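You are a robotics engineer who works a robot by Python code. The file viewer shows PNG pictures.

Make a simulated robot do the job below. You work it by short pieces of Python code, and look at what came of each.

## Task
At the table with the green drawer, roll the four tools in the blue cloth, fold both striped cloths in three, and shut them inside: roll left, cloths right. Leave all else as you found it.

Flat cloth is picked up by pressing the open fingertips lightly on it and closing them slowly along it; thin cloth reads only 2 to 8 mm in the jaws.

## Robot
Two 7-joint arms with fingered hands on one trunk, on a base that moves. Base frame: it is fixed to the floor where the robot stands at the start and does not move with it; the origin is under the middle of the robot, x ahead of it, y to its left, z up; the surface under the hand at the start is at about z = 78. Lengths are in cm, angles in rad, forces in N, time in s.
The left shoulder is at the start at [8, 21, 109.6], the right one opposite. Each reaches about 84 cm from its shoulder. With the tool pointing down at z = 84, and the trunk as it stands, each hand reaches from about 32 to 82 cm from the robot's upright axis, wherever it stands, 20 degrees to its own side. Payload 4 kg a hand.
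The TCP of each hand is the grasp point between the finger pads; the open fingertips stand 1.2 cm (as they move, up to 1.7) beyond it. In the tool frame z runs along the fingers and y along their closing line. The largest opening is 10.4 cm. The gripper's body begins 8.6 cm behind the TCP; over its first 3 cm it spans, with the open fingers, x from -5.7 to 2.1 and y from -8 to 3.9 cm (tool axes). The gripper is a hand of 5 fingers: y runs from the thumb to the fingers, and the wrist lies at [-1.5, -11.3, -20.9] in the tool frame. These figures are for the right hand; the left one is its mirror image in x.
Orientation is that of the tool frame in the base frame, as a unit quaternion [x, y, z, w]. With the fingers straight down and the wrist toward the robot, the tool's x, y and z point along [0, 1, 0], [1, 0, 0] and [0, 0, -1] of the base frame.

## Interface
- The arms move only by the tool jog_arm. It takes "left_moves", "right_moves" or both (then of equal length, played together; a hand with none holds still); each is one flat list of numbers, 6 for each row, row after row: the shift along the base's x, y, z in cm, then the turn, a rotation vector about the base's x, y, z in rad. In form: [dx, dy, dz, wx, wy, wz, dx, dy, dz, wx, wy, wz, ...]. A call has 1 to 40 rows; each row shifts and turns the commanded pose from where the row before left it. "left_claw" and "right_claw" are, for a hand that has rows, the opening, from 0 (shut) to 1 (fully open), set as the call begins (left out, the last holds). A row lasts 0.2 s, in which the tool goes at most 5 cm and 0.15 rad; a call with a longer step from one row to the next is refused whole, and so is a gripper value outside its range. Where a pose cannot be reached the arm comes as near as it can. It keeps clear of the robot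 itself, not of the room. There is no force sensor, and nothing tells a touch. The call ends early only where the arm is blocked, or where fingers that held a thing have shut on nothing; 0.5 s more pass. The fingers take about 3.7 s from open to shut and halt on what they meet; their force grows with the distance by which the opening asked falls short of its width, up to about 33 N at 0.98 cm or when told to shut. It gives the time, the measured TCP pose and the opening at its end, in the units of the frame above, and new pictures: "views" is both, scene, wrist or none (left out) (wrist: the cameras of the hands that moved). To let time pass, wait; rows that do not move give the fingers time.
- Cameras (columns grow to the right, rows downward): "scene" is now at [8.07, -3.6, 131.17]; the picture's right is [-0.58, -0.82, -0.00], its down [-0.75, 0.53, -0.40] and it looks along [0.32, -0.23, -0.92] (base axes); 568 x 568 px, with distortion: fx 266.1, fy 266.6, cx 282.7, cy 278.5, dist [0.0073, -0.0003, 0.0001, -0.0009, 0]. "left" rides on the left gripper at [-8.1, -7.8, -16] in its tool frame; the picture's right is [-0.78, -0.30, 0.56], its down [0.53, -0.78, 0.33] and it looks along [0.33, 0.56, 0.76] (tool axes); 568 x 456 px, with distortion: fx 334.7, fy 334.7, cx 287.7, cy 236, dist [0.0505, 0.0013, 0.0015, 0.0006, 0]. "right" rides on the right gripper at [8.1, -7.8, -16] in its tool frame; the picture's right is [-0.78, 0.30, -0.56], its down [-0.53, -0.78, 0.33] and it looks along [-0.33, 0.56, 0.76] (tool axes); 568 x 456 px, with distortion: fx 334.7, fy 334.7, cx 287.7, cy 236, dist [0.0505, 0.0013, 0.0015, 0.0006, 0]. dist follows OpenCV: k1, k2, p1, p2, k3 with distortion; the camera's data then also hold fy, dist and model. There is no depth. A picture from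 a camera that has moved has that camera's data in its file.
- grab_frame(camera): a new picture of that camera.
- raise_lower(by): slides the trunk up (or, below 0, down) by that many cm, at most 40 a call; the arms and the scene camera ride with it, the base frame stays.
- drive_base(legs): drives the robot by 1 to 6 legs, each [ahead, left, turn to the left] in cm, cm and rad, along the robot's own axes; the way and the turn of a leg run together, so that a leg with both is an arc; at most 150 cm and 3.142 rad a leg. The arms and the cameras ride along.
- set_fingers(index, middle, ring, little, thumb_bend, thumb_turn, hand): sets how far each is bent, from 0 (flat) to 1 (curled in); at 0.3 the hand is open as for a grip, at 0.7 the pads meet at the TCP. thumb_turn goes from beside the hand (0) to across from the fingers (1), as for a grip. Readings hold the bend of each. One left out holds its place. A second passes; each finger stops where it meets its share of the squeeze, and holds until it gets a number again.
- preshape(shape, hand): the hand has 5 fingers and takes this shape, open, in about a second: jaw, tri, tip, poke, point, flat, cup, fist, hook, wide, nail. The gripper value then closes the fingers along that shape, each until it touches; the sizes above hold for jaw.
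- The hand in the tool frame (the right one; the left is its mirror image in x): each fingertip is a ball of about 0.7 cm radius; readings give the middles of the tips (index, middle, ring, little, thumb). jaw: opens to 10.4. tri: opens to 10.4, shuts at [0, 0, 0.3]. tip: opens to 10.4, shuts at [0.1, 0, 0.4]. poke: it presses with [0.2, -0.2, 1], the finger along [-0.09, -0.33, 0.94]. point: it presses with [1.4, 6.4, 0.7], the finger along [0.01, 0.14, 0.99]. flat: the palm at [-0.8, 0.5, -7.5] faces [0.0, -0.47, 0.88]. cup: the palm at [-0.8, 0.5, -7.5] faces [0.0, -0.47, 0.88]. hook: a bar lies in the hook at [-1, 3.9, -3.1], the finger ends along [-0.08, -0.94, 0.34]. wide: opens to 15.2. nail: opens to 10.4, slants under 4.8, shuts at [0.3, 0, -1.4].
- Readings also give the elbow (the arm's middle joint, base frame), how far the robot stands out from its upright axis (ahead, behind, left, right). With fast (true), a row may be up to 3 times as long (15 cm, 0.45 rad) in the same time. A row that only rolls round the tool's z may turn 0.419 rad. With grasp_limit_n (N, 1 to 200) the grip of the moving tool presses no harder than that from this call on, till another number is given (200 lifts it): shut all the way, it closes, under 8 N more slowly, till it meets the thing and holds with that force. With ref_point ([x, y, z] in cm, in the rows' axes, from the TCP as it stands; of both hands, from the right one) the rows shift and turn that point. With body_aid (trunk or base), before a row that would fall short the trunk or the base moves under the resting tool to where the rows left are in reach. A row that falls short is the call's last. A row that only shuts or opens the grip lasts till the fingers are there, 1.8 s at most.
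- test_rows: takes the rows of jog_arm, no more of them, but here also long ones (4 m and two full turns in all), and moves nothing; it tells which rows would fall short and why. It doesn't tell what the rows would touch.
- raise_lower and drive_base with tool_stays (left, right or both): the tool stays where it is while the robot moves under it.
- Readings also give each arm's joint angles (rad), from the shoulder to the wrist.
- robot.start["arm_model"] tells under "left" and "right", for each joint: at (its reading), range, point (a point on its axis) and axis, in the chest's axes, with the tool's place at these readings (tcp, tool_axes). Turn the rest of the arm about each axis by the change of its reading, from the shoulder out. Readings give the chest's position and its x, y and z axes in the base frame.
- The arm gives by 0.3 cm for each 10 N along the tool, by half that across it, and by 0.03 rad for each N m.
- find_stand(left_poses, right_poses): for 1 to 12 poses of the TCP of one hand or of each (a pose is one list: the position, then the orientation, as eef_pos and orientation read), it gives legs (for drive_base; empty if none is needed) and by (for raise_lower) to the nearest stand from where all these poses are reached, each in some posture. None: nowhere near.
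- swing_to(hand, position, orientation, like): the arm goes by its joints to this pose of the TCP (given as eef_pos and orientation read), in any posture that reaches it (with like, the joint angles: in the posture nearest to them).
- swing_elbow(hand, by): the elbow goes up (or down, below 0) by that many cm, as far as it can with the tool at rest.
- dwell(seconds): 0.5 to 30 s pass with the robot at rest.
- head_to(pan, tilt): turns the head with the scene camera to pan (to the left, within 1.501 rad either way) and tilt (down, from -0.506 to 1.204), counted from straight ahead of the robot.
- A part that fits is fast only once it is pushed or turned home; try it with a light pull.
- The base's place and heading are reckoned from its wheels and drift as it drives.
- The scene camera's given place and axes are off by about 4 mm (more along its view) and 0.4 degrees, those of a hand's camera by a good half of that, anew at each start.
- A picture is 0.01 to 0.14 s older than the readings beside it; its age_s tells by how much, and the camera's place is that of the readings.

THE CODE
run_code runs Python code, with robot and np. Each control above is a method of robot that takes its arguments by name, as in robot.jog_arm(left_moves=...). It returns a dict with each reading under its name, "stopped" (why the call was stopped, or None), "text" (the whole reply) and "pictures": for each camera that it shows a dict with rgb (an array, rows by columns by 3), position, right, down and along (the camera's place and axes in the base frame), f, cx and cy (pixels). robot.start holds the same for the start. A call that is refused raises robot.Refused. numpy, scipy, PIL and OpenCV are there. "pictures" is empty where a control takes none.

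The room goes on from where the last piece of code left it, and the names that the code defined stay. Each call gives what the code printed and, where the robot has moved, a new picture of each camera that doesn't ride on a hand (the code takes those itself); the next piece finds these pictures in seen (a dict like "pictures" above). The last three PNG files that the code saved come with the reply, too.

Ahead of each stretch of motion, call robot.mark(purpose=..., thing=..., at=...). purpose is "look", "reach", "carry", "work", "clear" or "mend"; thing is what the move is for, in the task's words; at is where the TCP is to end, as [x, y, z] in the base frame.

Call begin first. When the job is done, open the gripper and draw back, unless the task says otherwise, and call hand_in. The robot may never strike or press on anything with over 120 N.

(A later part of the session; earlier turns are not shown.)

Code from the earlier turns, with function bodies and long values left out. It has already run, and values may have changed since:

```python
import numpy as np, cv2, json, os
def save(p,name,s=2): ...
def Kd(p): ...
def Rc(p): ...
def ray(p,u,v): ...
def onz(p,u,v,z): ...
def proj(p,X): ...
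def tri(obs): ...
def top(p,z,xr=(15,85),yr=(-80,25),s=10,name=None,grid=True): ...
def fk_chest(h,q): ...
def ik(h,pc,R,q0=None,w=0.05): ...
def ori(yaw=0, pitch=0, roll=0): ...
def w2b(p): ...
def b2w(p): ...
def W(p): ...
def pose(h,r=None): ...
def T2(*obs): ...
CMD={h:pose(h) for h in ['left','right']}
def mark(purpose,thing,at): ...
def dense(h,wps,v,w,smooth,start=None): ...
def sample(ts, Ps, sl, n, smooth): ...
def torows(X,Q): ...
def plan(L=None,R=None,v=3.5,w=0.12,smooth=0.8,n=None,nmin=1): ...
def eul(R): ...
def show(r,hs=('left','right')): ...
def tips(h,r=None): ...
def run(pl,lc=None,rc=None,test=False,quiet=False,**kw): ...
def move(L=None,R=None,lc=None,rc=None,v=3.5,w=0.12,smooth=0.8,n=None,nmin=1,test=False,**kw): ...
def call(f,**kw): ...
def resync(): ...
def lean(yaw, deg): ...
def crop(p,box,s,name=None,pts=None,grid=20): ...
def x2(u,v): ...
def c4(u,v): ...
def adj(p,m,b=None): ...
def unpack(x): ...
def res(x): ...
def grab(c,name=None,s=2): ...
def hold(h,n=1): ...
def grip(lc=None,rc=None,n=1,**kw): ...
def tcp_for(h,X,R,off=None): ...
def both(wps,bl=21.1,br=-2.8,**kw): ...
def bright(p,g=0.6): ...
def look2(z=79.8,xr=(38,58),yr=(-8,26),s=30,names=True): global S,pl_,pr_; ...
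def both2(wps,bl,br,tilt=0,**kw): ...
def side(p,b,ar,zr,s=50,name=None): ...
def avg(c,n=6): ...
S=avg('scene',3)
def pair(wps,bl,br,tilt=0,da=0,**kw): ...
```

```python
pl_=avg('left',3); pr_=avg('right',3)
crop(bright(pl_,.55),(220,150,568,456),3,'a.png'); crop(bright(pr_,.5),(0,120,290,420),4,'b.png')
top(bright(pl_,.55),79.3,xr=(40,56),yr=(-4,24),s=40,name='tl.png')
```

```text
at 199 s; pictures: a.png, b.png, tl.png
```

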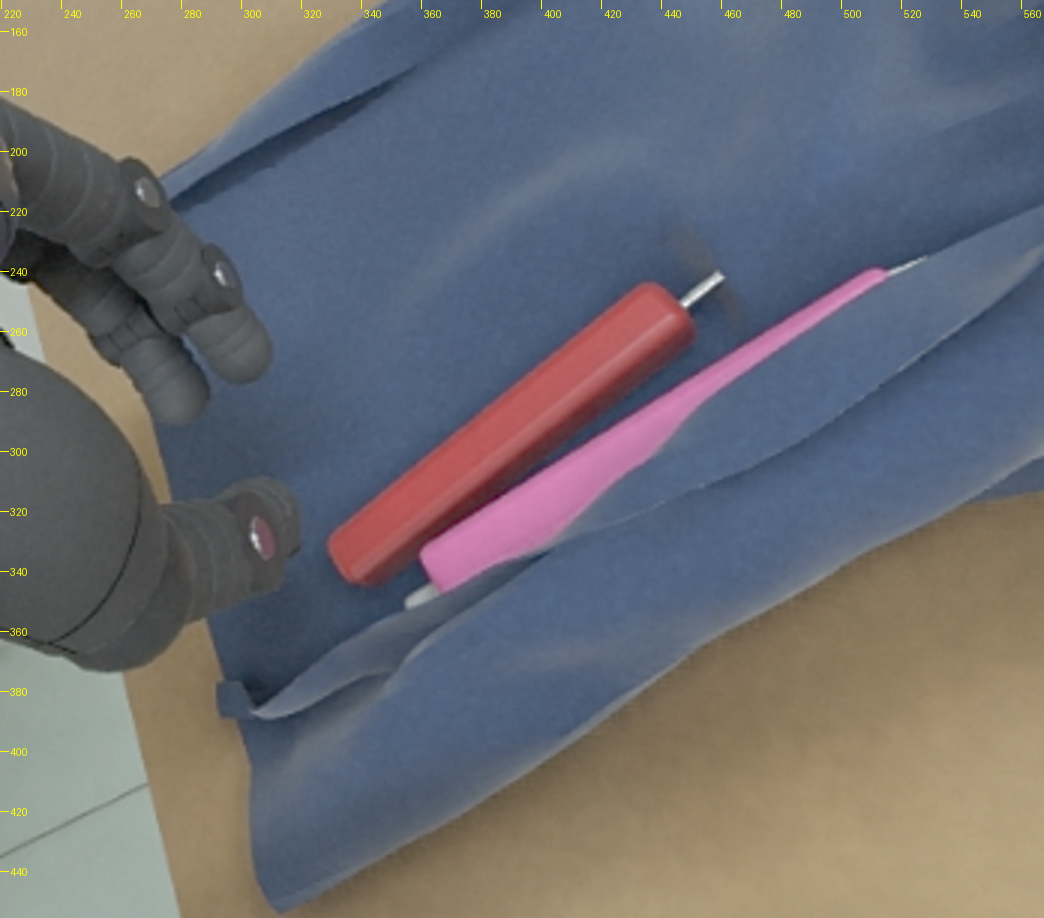

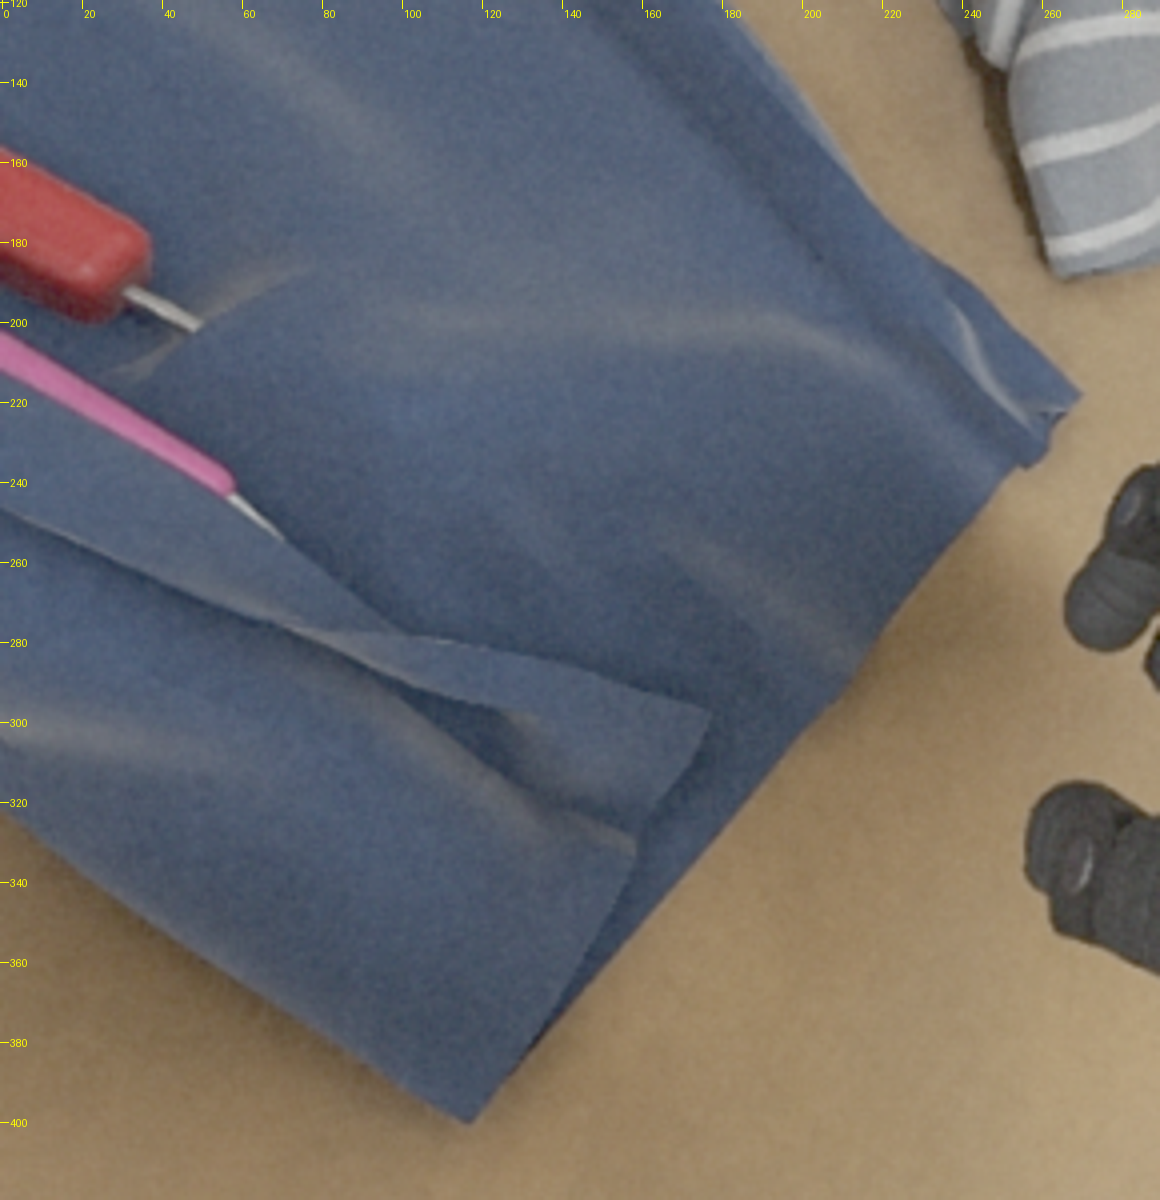

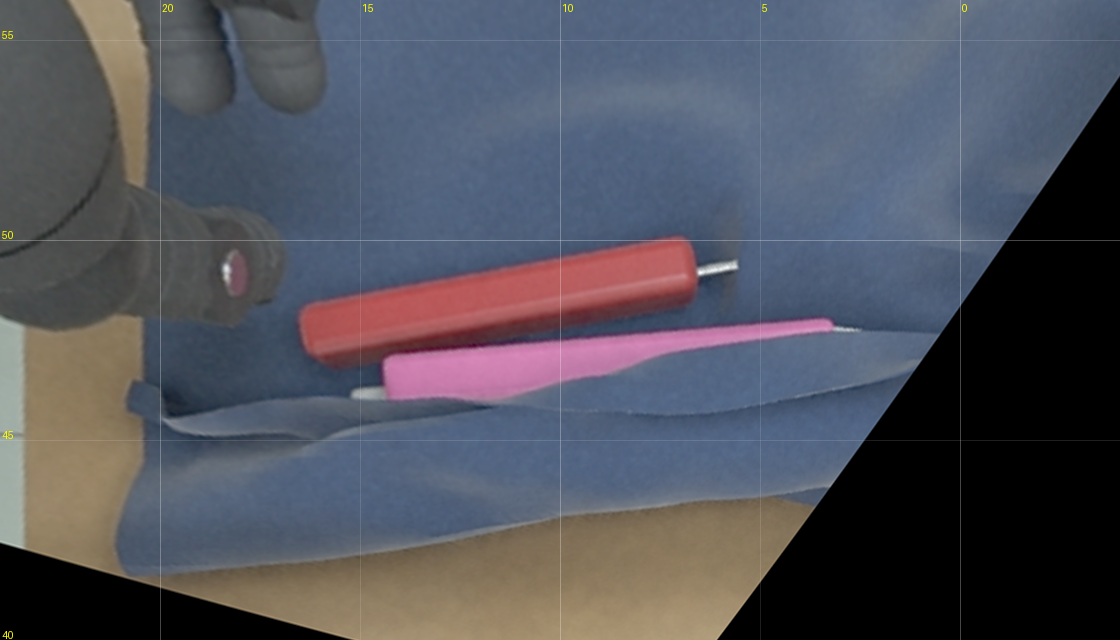

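```python
mark('mend','the flap of the blue cloth, to open it',(45.5,19,79.6))
r=move(L=[((45.6,19.0,82.5),ori(0,0,-2)),((45.6,19.0,79.6),None,0.8)],R=[((48.3,-2.8,82.5),ori(0,0,2)),((48.3,-2.8,79.45),None,0.8)],lc=2.2,rc=2.2,v=2,smooth=0.5)
r=move(L=[((45.7,19,79.6),None)],R=[((48.4,-2.8,79.45),None)],lc=0,rc=0,n=6,smooth=0.5)
print(tips('left')[[0,1,4]],tips('right')[[0,1,4]])
r=move(L=[((45.4,19,81.3),None,0.8),((43.5,19,83),None)],R=[((47.8,-2.8,81.3),None,0.8),((45,-2.8,83.3),None)],v=1.0,smooth=0.5)
look2(z=79.5,xr=(34,58),s=30)
```

```text
left at [45.45 19.02 79.76] cmd-err [-0.15  0.02  0.16] ypr [ 0.  -0.4 -2.1] rot-err 0.007 gap 2.27 tri elbow [ 7. 32. 94.] q [-0.84 -0.32  0.51  2.02 -0.06 -1.14  0.42]
right at [48.13 -2.82 79.56] cmd-err [-0.17 -0.02  0.11] ypr [ 0. -0.  2.] rot-err 0.001 gap 2.21 tri elbow [  9. -14.  92.] q [ 0.81 -0.2  -1.17  1.86 -0.36 -1.16  0.34]
t 201.1 stopped None chest [  7.1   3.9 121.6]
left at [45.54 18.96 79.77] cmd-err [-0.16 -0.04  0.17] ypr [ 0.  -0.2 -2.1] rot-err 0.004 gap 0.0 tri elbow [ 7. 32. 94.] q [-0.84 -0.31  0.51  2.02 -0.06 -1.13  0.42]
right at [48.32 -2.76 79.59] cmd-err [-0.08  0.04  0.14] ypr [0.  0.1 1.9] rot-err 0.002 gap 0.0 tri elbow [  9. -14.  92.] q [ 0.83 -0.19 -1.2   1.85 -0.36 -1.15  0.35]
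t 204.2 stopped None chest [  7.1   3.9 121.6]
[[45.85 17.95 79.44]
 [45.5  19.77 79.18]
 [45.   18.91 79.39]] [[48.65 -1.78 79.12]
 [48.49 -3.71 79.  ]
 [47.48 -2.73 79.18]]
left at [43.39 18.97 83.13] cmd-err [-0.11 -0.03  0.13] ypr [ 0.  -0.2 -2.3] rot-err 0.005 gap 0.0 tri elbow [ 6. 33. 94.] q [-0.83 -0.36  0.48  2.16 -0.07 -1.24  0.44]
right at [44.92 -2.79 83.42] cmd-err [-0.08  0.01  0.12] ypr [0.  0.1 1.9] rot-err 0.002 gap 0.0 tri elbow [  6. -11.  93.] q [ 0.74 -0.32 -1.11  2.04 -0.43 -1.24  0.27]
t 206.3 stopped None chest [  7.1   3.9 121.6]
at 207 s; pictures: scene, left.png, right.png, tl.png
```

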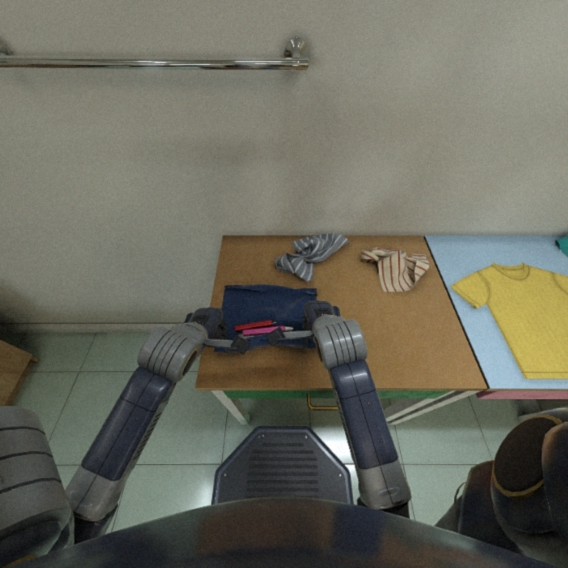

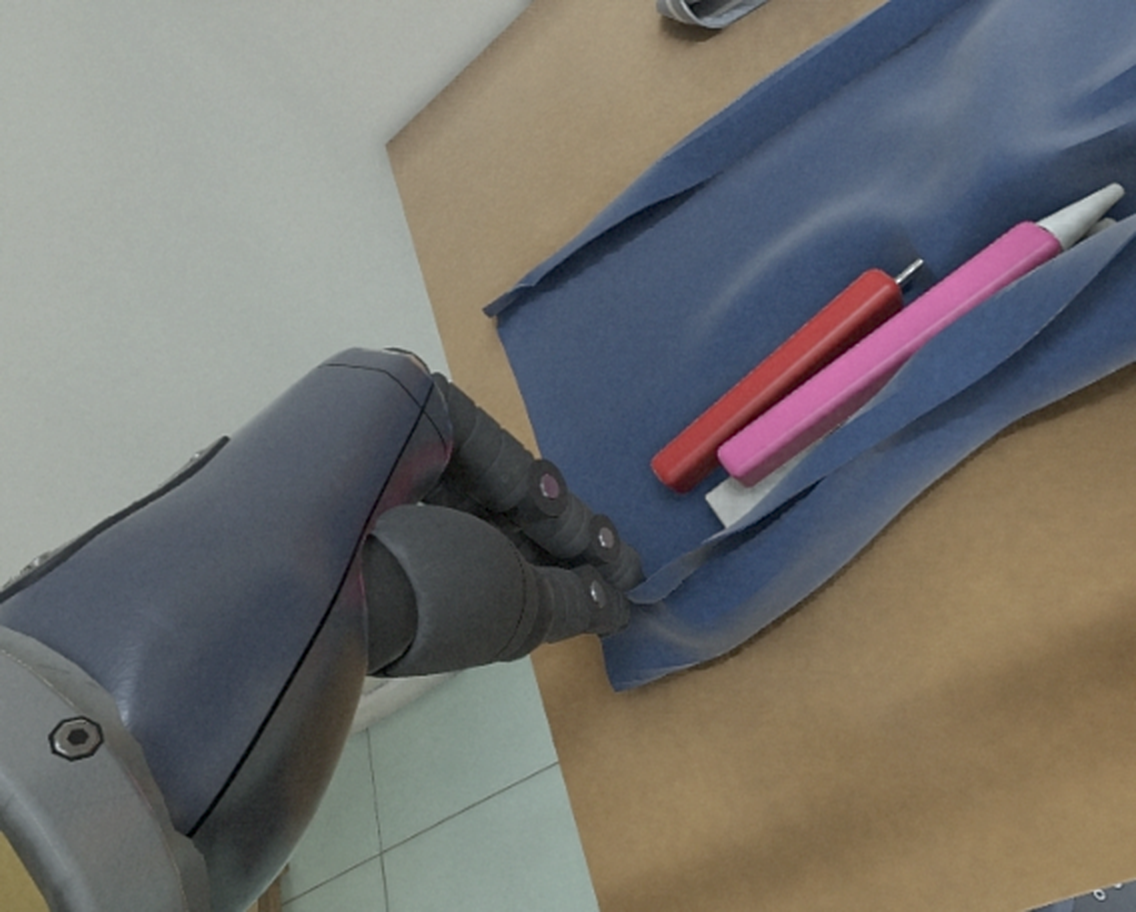

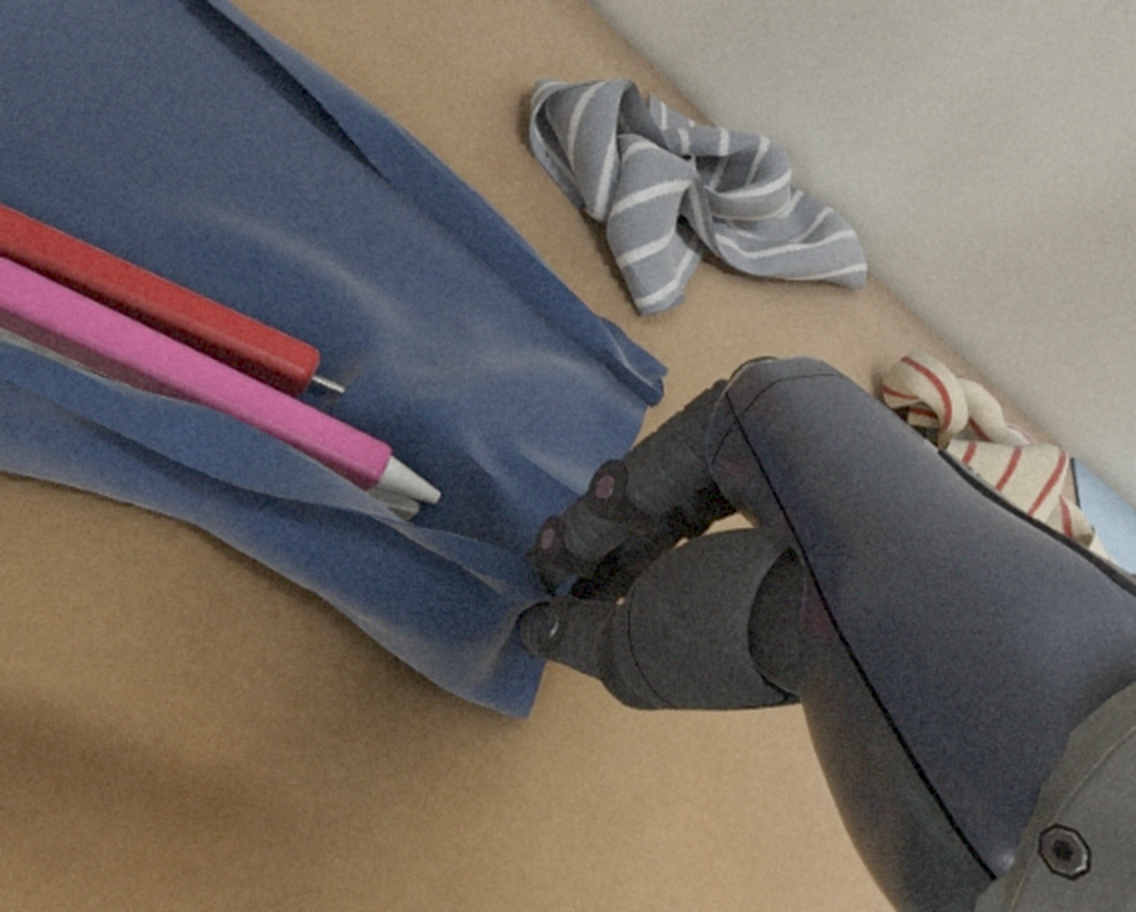

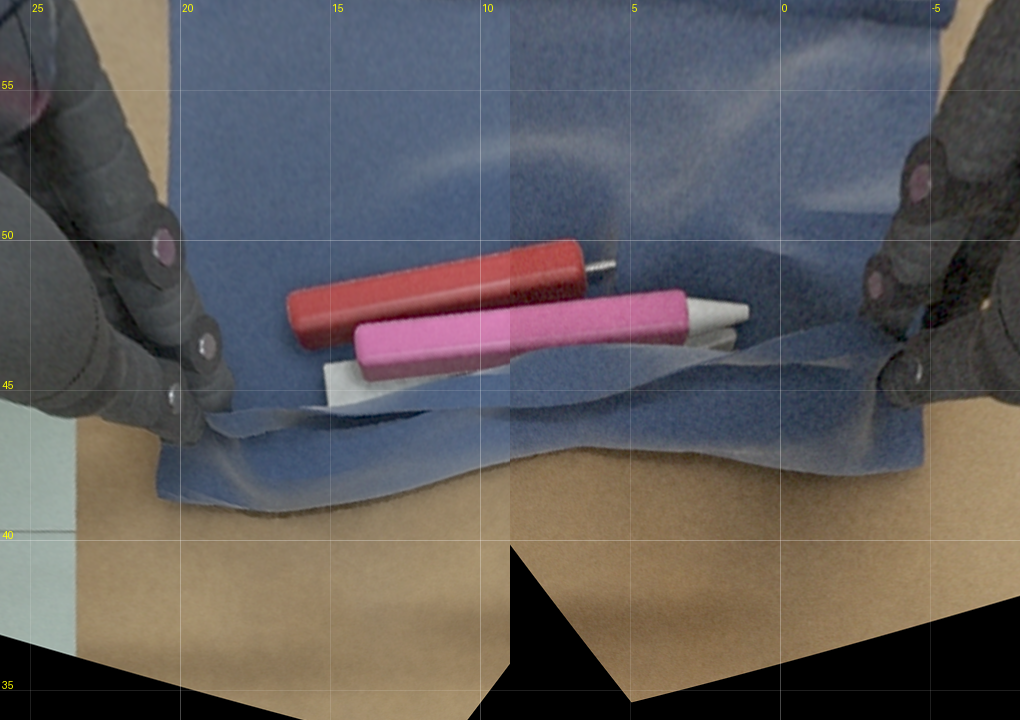

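```python
r=move(L=[((40.5,19.3,83.6),ori(0,3,-2)),((37.3,19.3,81.5),ori(0,8,-2))],R=[((41.3,-3.3,84),ori(0,3,2)),((37.8,-3.3,81.7),ori(0,8,2))],v=1.1,smooth=0.5)
look2(z=79.3,xr=(32,56),s=30)
```

```text
left at [37.29 19.3  81.7 ] cmd-err [-0.01  0.    0.2 ] ypr [ 0.1  7.8 -2.3] rot-err 0.006 gap 0.0 tri elbow [ -1.  39. 101.] q [-0.74 -0.74  0.15  2.24 -0.43 -0.89  0.85]
right at [37.77 -3.34 81.82] cmd-err [-0.03 -0.04  0.12] ypr [-0.   7.8  1.9] rot-err 0.003 gap 0.0 tri elbow [ -6. -11. 101.] q [ 0.35 -0.76 -0.68  2.14 -0.62 -0.74  0.3 ]
t 213.9 stopped None chest [  7.    4.  121.6]
at 214 s; pictures: scene, left.png, right.png, tl.png
```

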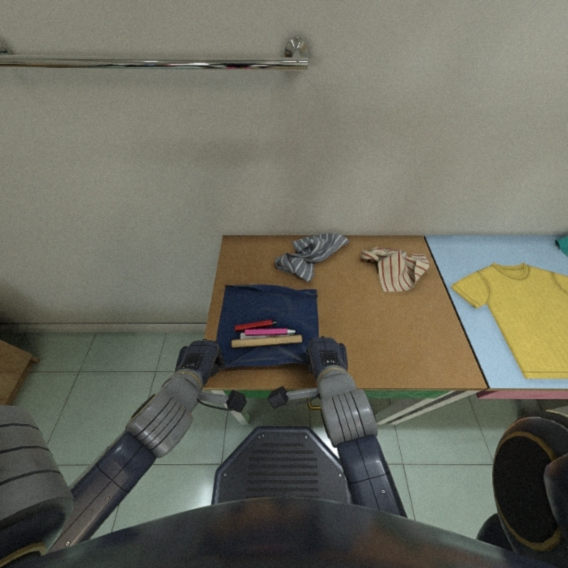

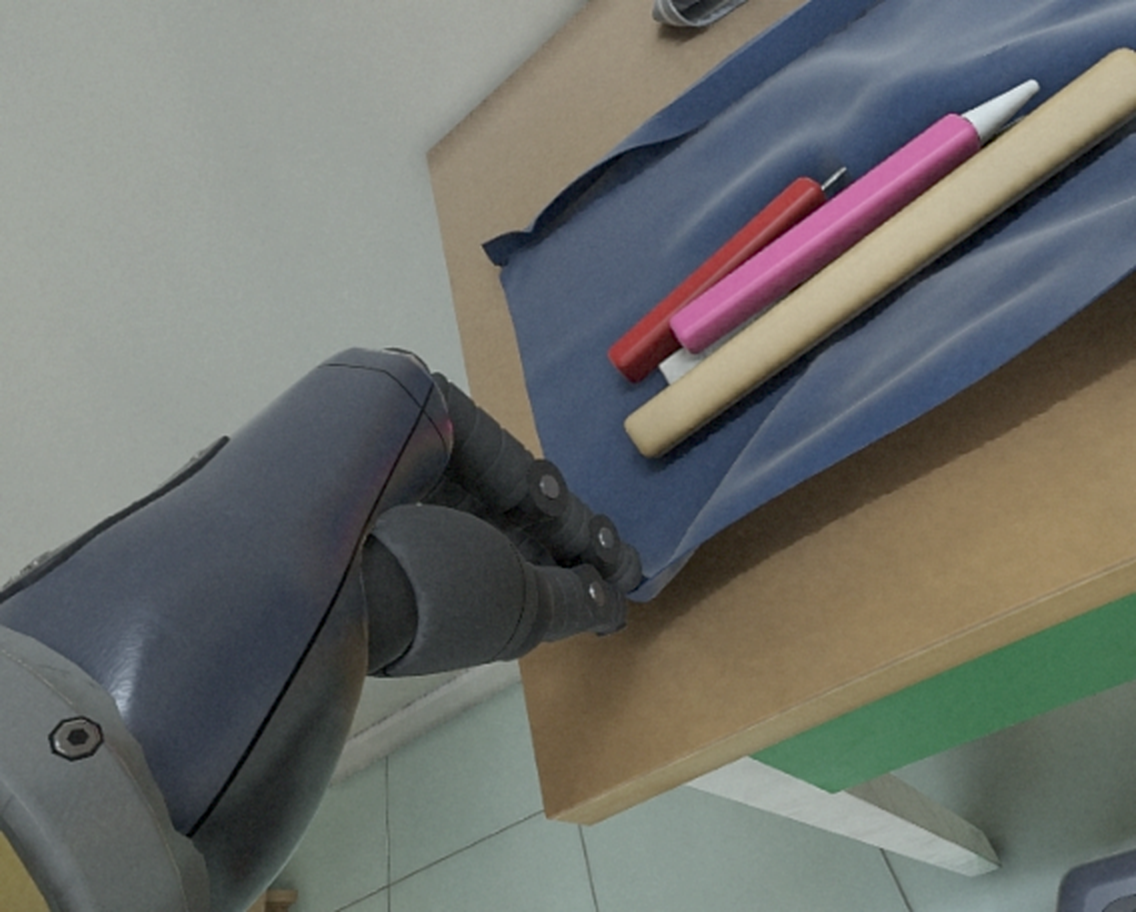

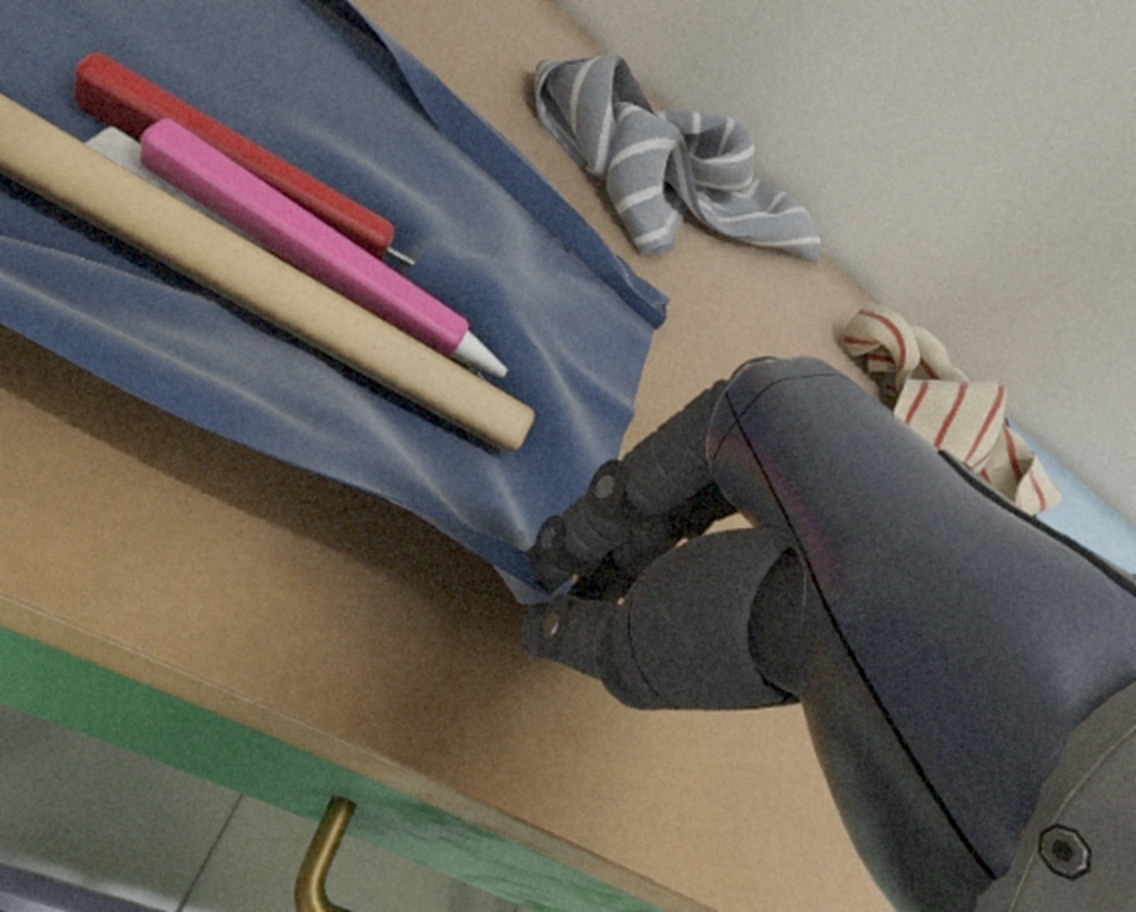

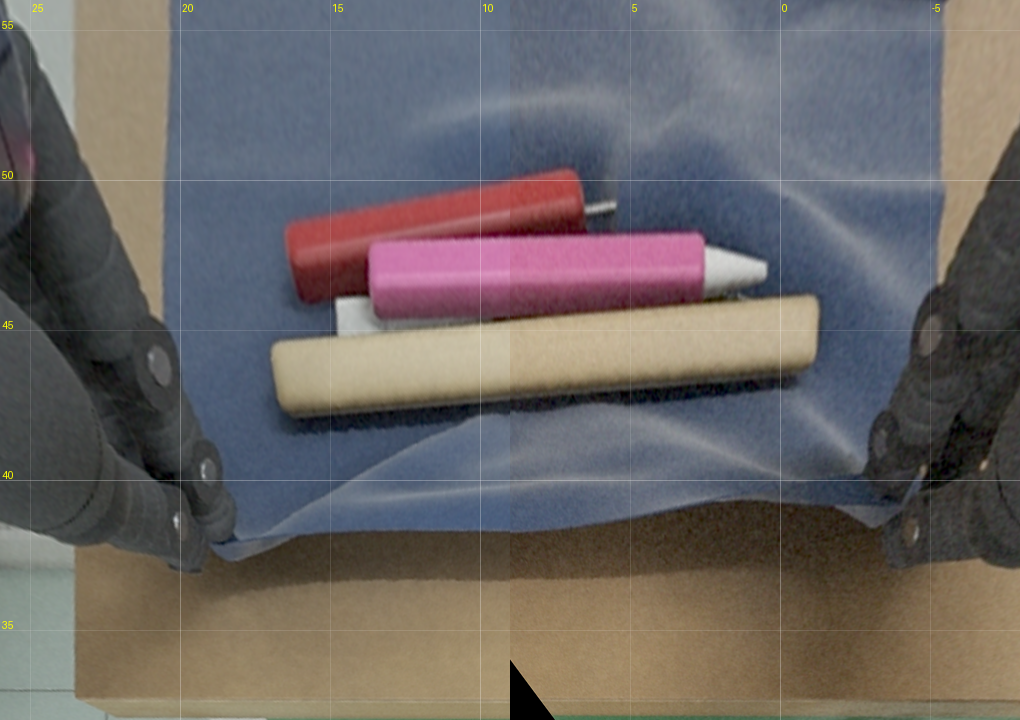

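```python
r=move(L=[((35.8,19.5,79.8),ori(0,10,-2))],R=[((36.0,-3.6,79.8),ori(0,10,2))],v=0.8,smooth=0.5)
r=move(L=[((35.5,19.5,80.1),None)],R=[((35.7,-3.6,80.1),None)],lc=1.8,rc=1.8,n=4,smooth=0.4)
mark('mend','the red tracing wheel, to free its head',(48.5,12,84))
wl=[((35.2,19.5,82.5),None,1.2),((41,16,85),ori(3,3)),((48.3,13.5,85),ori(10,0))]
wr=[((35.4,-3.8,82.5),None,1.2),((43,-7,86),ori(25,5)),((52,-3.5,84.5),ori(65,10))]
pl=plan(L=wl,R=wr,v=2.5); run(pl,test=True); r=run(pl,lc=2.6,rc=1.8)
look2(z=79.3,xr=(32,64),s=28); top(bright(pl_,.6),79.6,xr=(38,56),yr=(-4,22),s=40,name='tl.png')
```

```text
left at [35.76 19.41 80.  ] cmd-err [-0.04 -0.09  0.2 ] ypr [-0.1  9.9 -2. ] rot-err 0.003 gap 0.0 tri elbow [ -3.  40. 102.] q [-0.69 -0.81  0.06  2.19 -0.6  -0.77  0.99]
right at [35.91 -3.61 79.94] cmd-err [-0.09 -0.01  0.14] ypr [-0.  10.1  2. ] rot-err 0.002 gap 0.0 tri elbow [ -8. -11. 103.] q [ 0.31 -0.86 -0.59  2.1  -0.69 -0.55  0.37]
t 216.1 stopped None chest [  7.    4.  121.6]
left at [35.46 19.44 80.27] cmd-err [-0.04 -0.06  0.17] ypr [-0.1  9.8 -2.1] rot-err 0.005 gap 1.76 tri elbow [ -3.  40. 103.] q [-0.68 -0.83  0.05  2.2  -0.61 -0.77  1.  ]
right at [35.63 -3.7  80.21] cmd-err [-0.07 -0.1   0.11] ypr [-0.  10.1  2. ] rot-err 0.002 gap 2.05 tri elbow [ -8. -11. 104.] q [ 0.3  -0.88 -0.58  2.11 -0.69 -0.54  0.37]
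t 218.0 stopped None chest [  7.    4.  121.6]
14 rows: every row is in reach
left fingertips at the last pose, as now bent (base frame): [[51.4, -4.8, 84.8], [51.6, -3.2, 84.8], [49.7, -1.1, 90.7], [49.8, 0.1, 91.4], [48.1, -3.4, 84.9]]
right fingertips at the last pose, as now bent (base frame): [[48.2, -19.1, 84.5], [49.3, -20.3, 84.5], [48.2, -23.9, 89.9], [48.9, -24.9, 90.6], [46.5, -22.1, 84.0]]
left at [48.23 13.38 85.16] cmd-err [-0.07 -0.12  0.16] ypr [10.   0.2  0.1] rot-err 0.004 gap 2.41 tri elbow [13. 26. 92.] q [-0.68  0.01  0.17  2.   -0.4  -1.48  0.61]
right at [51.87 -3.57 84.57] cmd-err [-0.13 -0.07  0.07] ypr [65.  10.2 -0.1] rot-err 0.005 gap 2.05 tri elbow [ 19. -18.  92.] q [ 0.09  0.2  -0.1   1.69  0.75 -1.49 -1.04]
t 222.0 stopped None chest [  7.2   3.9 121.6]
at 222 s; pictures: scene, left.png, right.png, tl.png
```

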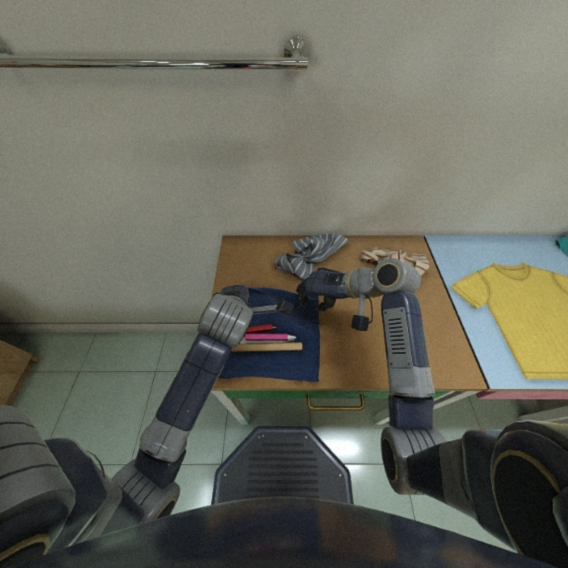

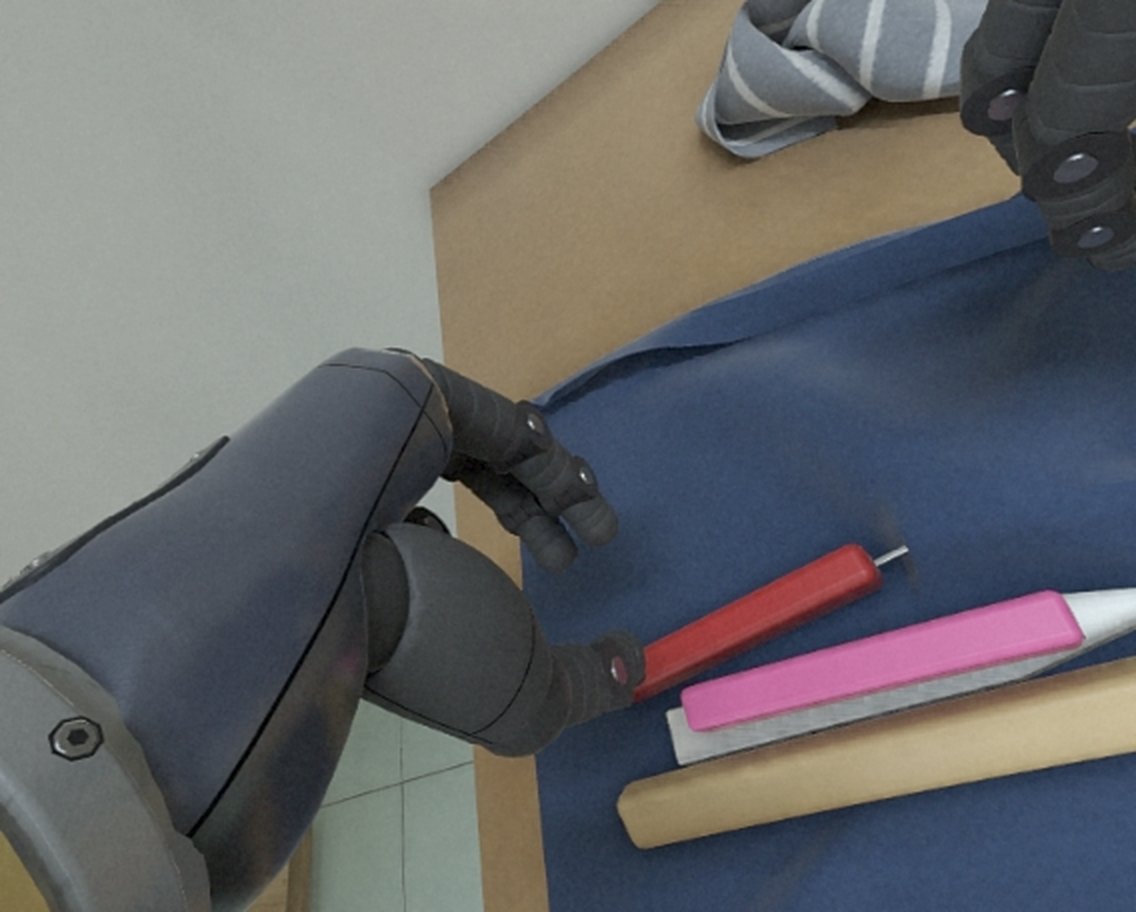

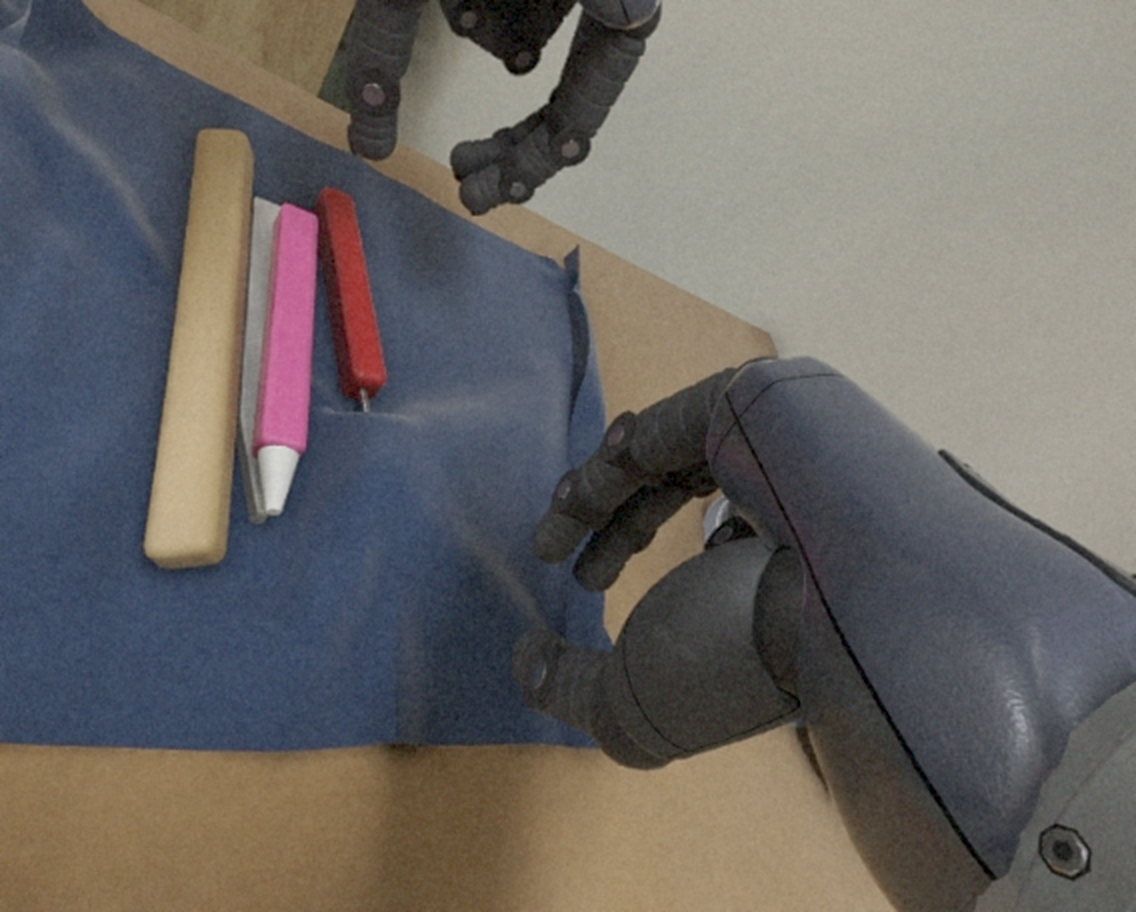

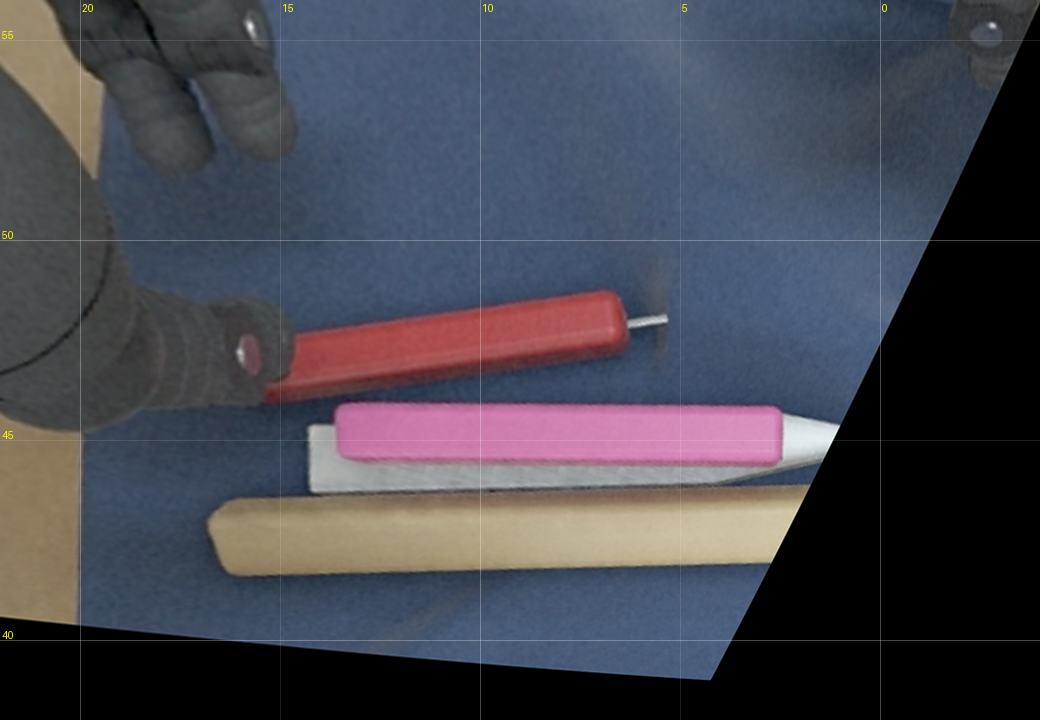

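```python
Rl=ori(7,-12); tl=np.array([48.45,8.4,79.15])-Rl@np.array([0,0,0.37])
wl=[(tl+[0.3,0.5,3.5],Rl,1.8),(tl,Rl,0.7)]; wr=[((49.5,-2.8,81.5),ori(72,0),1.8),((49.5,-2.8,78.9),None,0.7)]
pl=plan(L=wl,R=wr,smooth=0.5); run(pl,test=True)
r=run(pl,lc=2.1,rc=2.0); print(tips('left')[[0,1,4]],tips('right')[[0,1,4]])
pl_=grab('left'); pr_=grab('right'); save(bright(pl_,.7),'left.png'); save(bright(pr_,.65),'right.png')
```

```text
9 rows: every row is in reach
left fingertips at the last pose, as now bent (base frame): [[50.0, -9.8, 78.9], [50.4, -8.2, 78.9], [49.4, -6.2, 85.2], [49.7, -5.1, 85.9], [46.3, -8.1, 79.8]]
right fingertips at the last pose, as now bent (base frame): [[45.9, -17.6, 78.6], [47.1, -18.7, 78.6], [47.1, -21.5, 84.5], [47.9, -22.4, 85.2], [44.5, -20.8, 78.7]]
left at [48.4   8.29 79.69] cmd-err [-0.13 -0.12  0.18] ypr [  6.9 -12.   -0.1] rot-err 0.002 gap 2.15 tri elbow [17. 23. 92.] q [-0.68  0.16  0.16  1.72 -0.28 -1.52  0.61]
right at [49.45 -2.85 79.18] cmd-err [-0.05 -0.05  0.28] ypr [72.   0.1  0. ] rot-err 0.002 gap 2.15 tri elbow [ 19. -18.  92.] q [ 0.04  0.19 -0.17  1.6   0.61 -1.49 -1.09]
t 224.3 stopped None chest [  7.1   3.9 121.6]
[[50.17  7.71 78.99]
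 [50.    9.24 79.06]
 [46.6   8.08 79.8 ]] [[49.13 -0.91 78.8 ]
 [50.72 -1.49 78.84]
 [48.93 -4.44 78.87]]
at 224 s; pictures: scene, left.png, right.png
```

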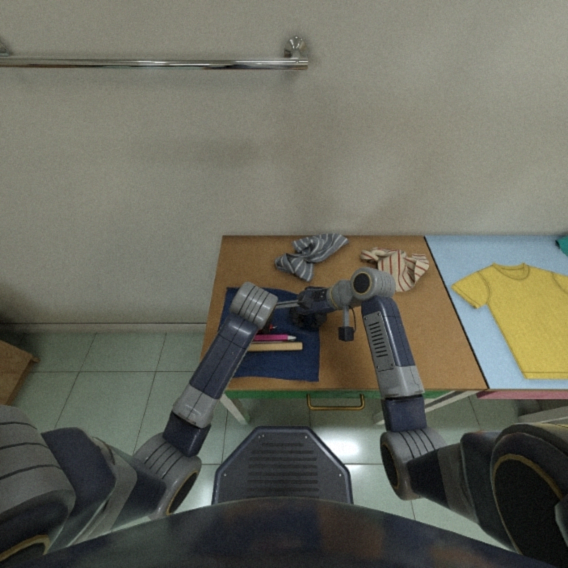

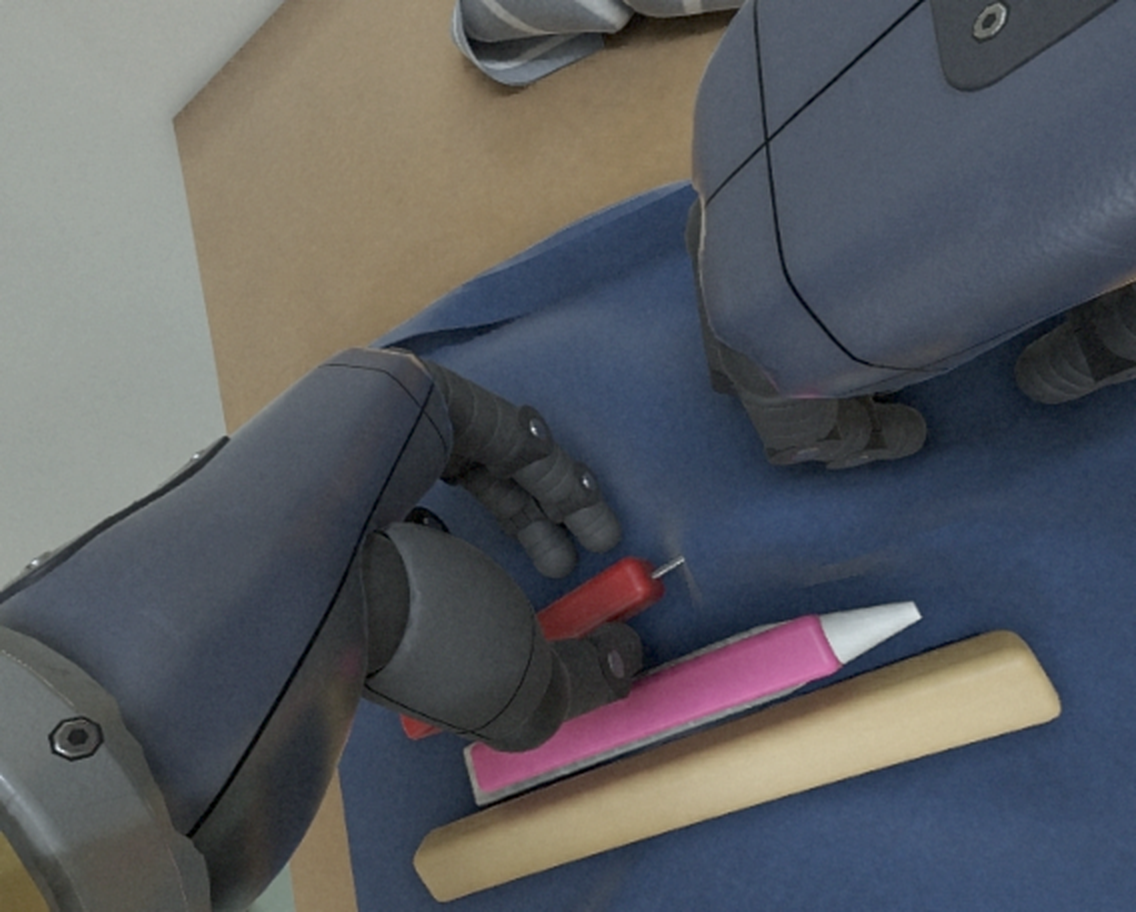

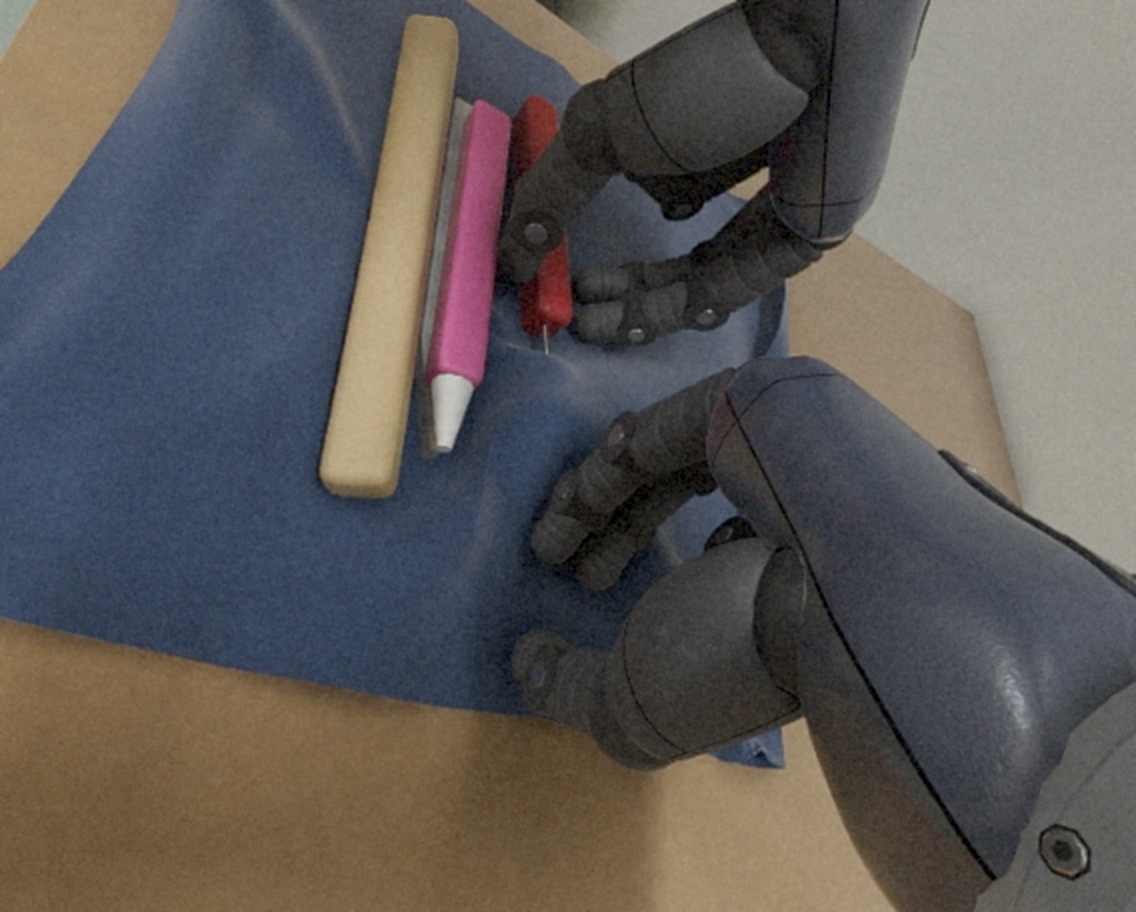

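```python
r=move(L=[((48.55,8.4,79.3),ori(7,-3))],v=0.4,smooth=0.4); print(tips('left')[[0,1,4]])
r=grip(lc=0,grasp_limit_n=12); print(tips('left')[[0,1,4]])
d=np.array([-np.sin(np.radians(7)),np.cos(np.radians(7)),0])
p0=CMD['left'][0].copy()
r=move(L=[(p0+d*1+[0.2,0,0.35],None),(p0+d*3+[0.4,0,0.5],None)],v=0.5,smooth=0.4); print(tips('left')[[0,1,4]])
pl_=grab('left'); pr_=grab('right'); save(bright(pl_,.7),'left.png'); save(bright(pr_,.65),'right.png')
```

```text
left at [48.45  8.31 79.49] cmd-err [-0.1  -0.09  0.19] ypr [ 6.8 -2.8 -0.1] rot-err 0.004 gap 2.15 tri elbow [15. 25. 92.] q [-0.72  0.05  0.12  1.78 -0.4  -1.37  0.72]
t 225.5 stopped None chest [  7.2   3.9 121.6]
[[50.31  7.74 79.06]
 [50.13  9.27 79.14]
 [46.66  8.1  79.31]]
left at [48.45  8.31 79.48] cmd-err [-0.1  -0.09  0.18] ypr [ 6.8 -2.9 -0.2] rot-err 0.004 gap 0.88 tri elbow [15. 25. 92.] q [-0.72  0.05  0.12  1.78 -0.4  -1.37  0.72]
t 227.1 stopped None chest [  7.2   3.9 121.6]
[[49.48  7.52 78.98]
 [49.54  9.36 79.14]
 [47.11  8.33 79.29]]
left at [48.51 11.25 80.01] cmd-err [-0.07 -0.13  0.21] ypr [ 6.9 -2.9 -0.2] rot-err 0.004 gap 0.88 tri elbow [13. 26. 92.] q [-0.68  0.    0.16  1.84 -0.35 -1.35  0.64]
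t 228.9 stopped None chest [  7.2   3.9 121.6]
[[49.54 10.45 79.51]
 [49.6  12.3  79.67]
 [47.17 11.27 79.82]]
at 229 s; pictures: scene, left.png, right.png
```

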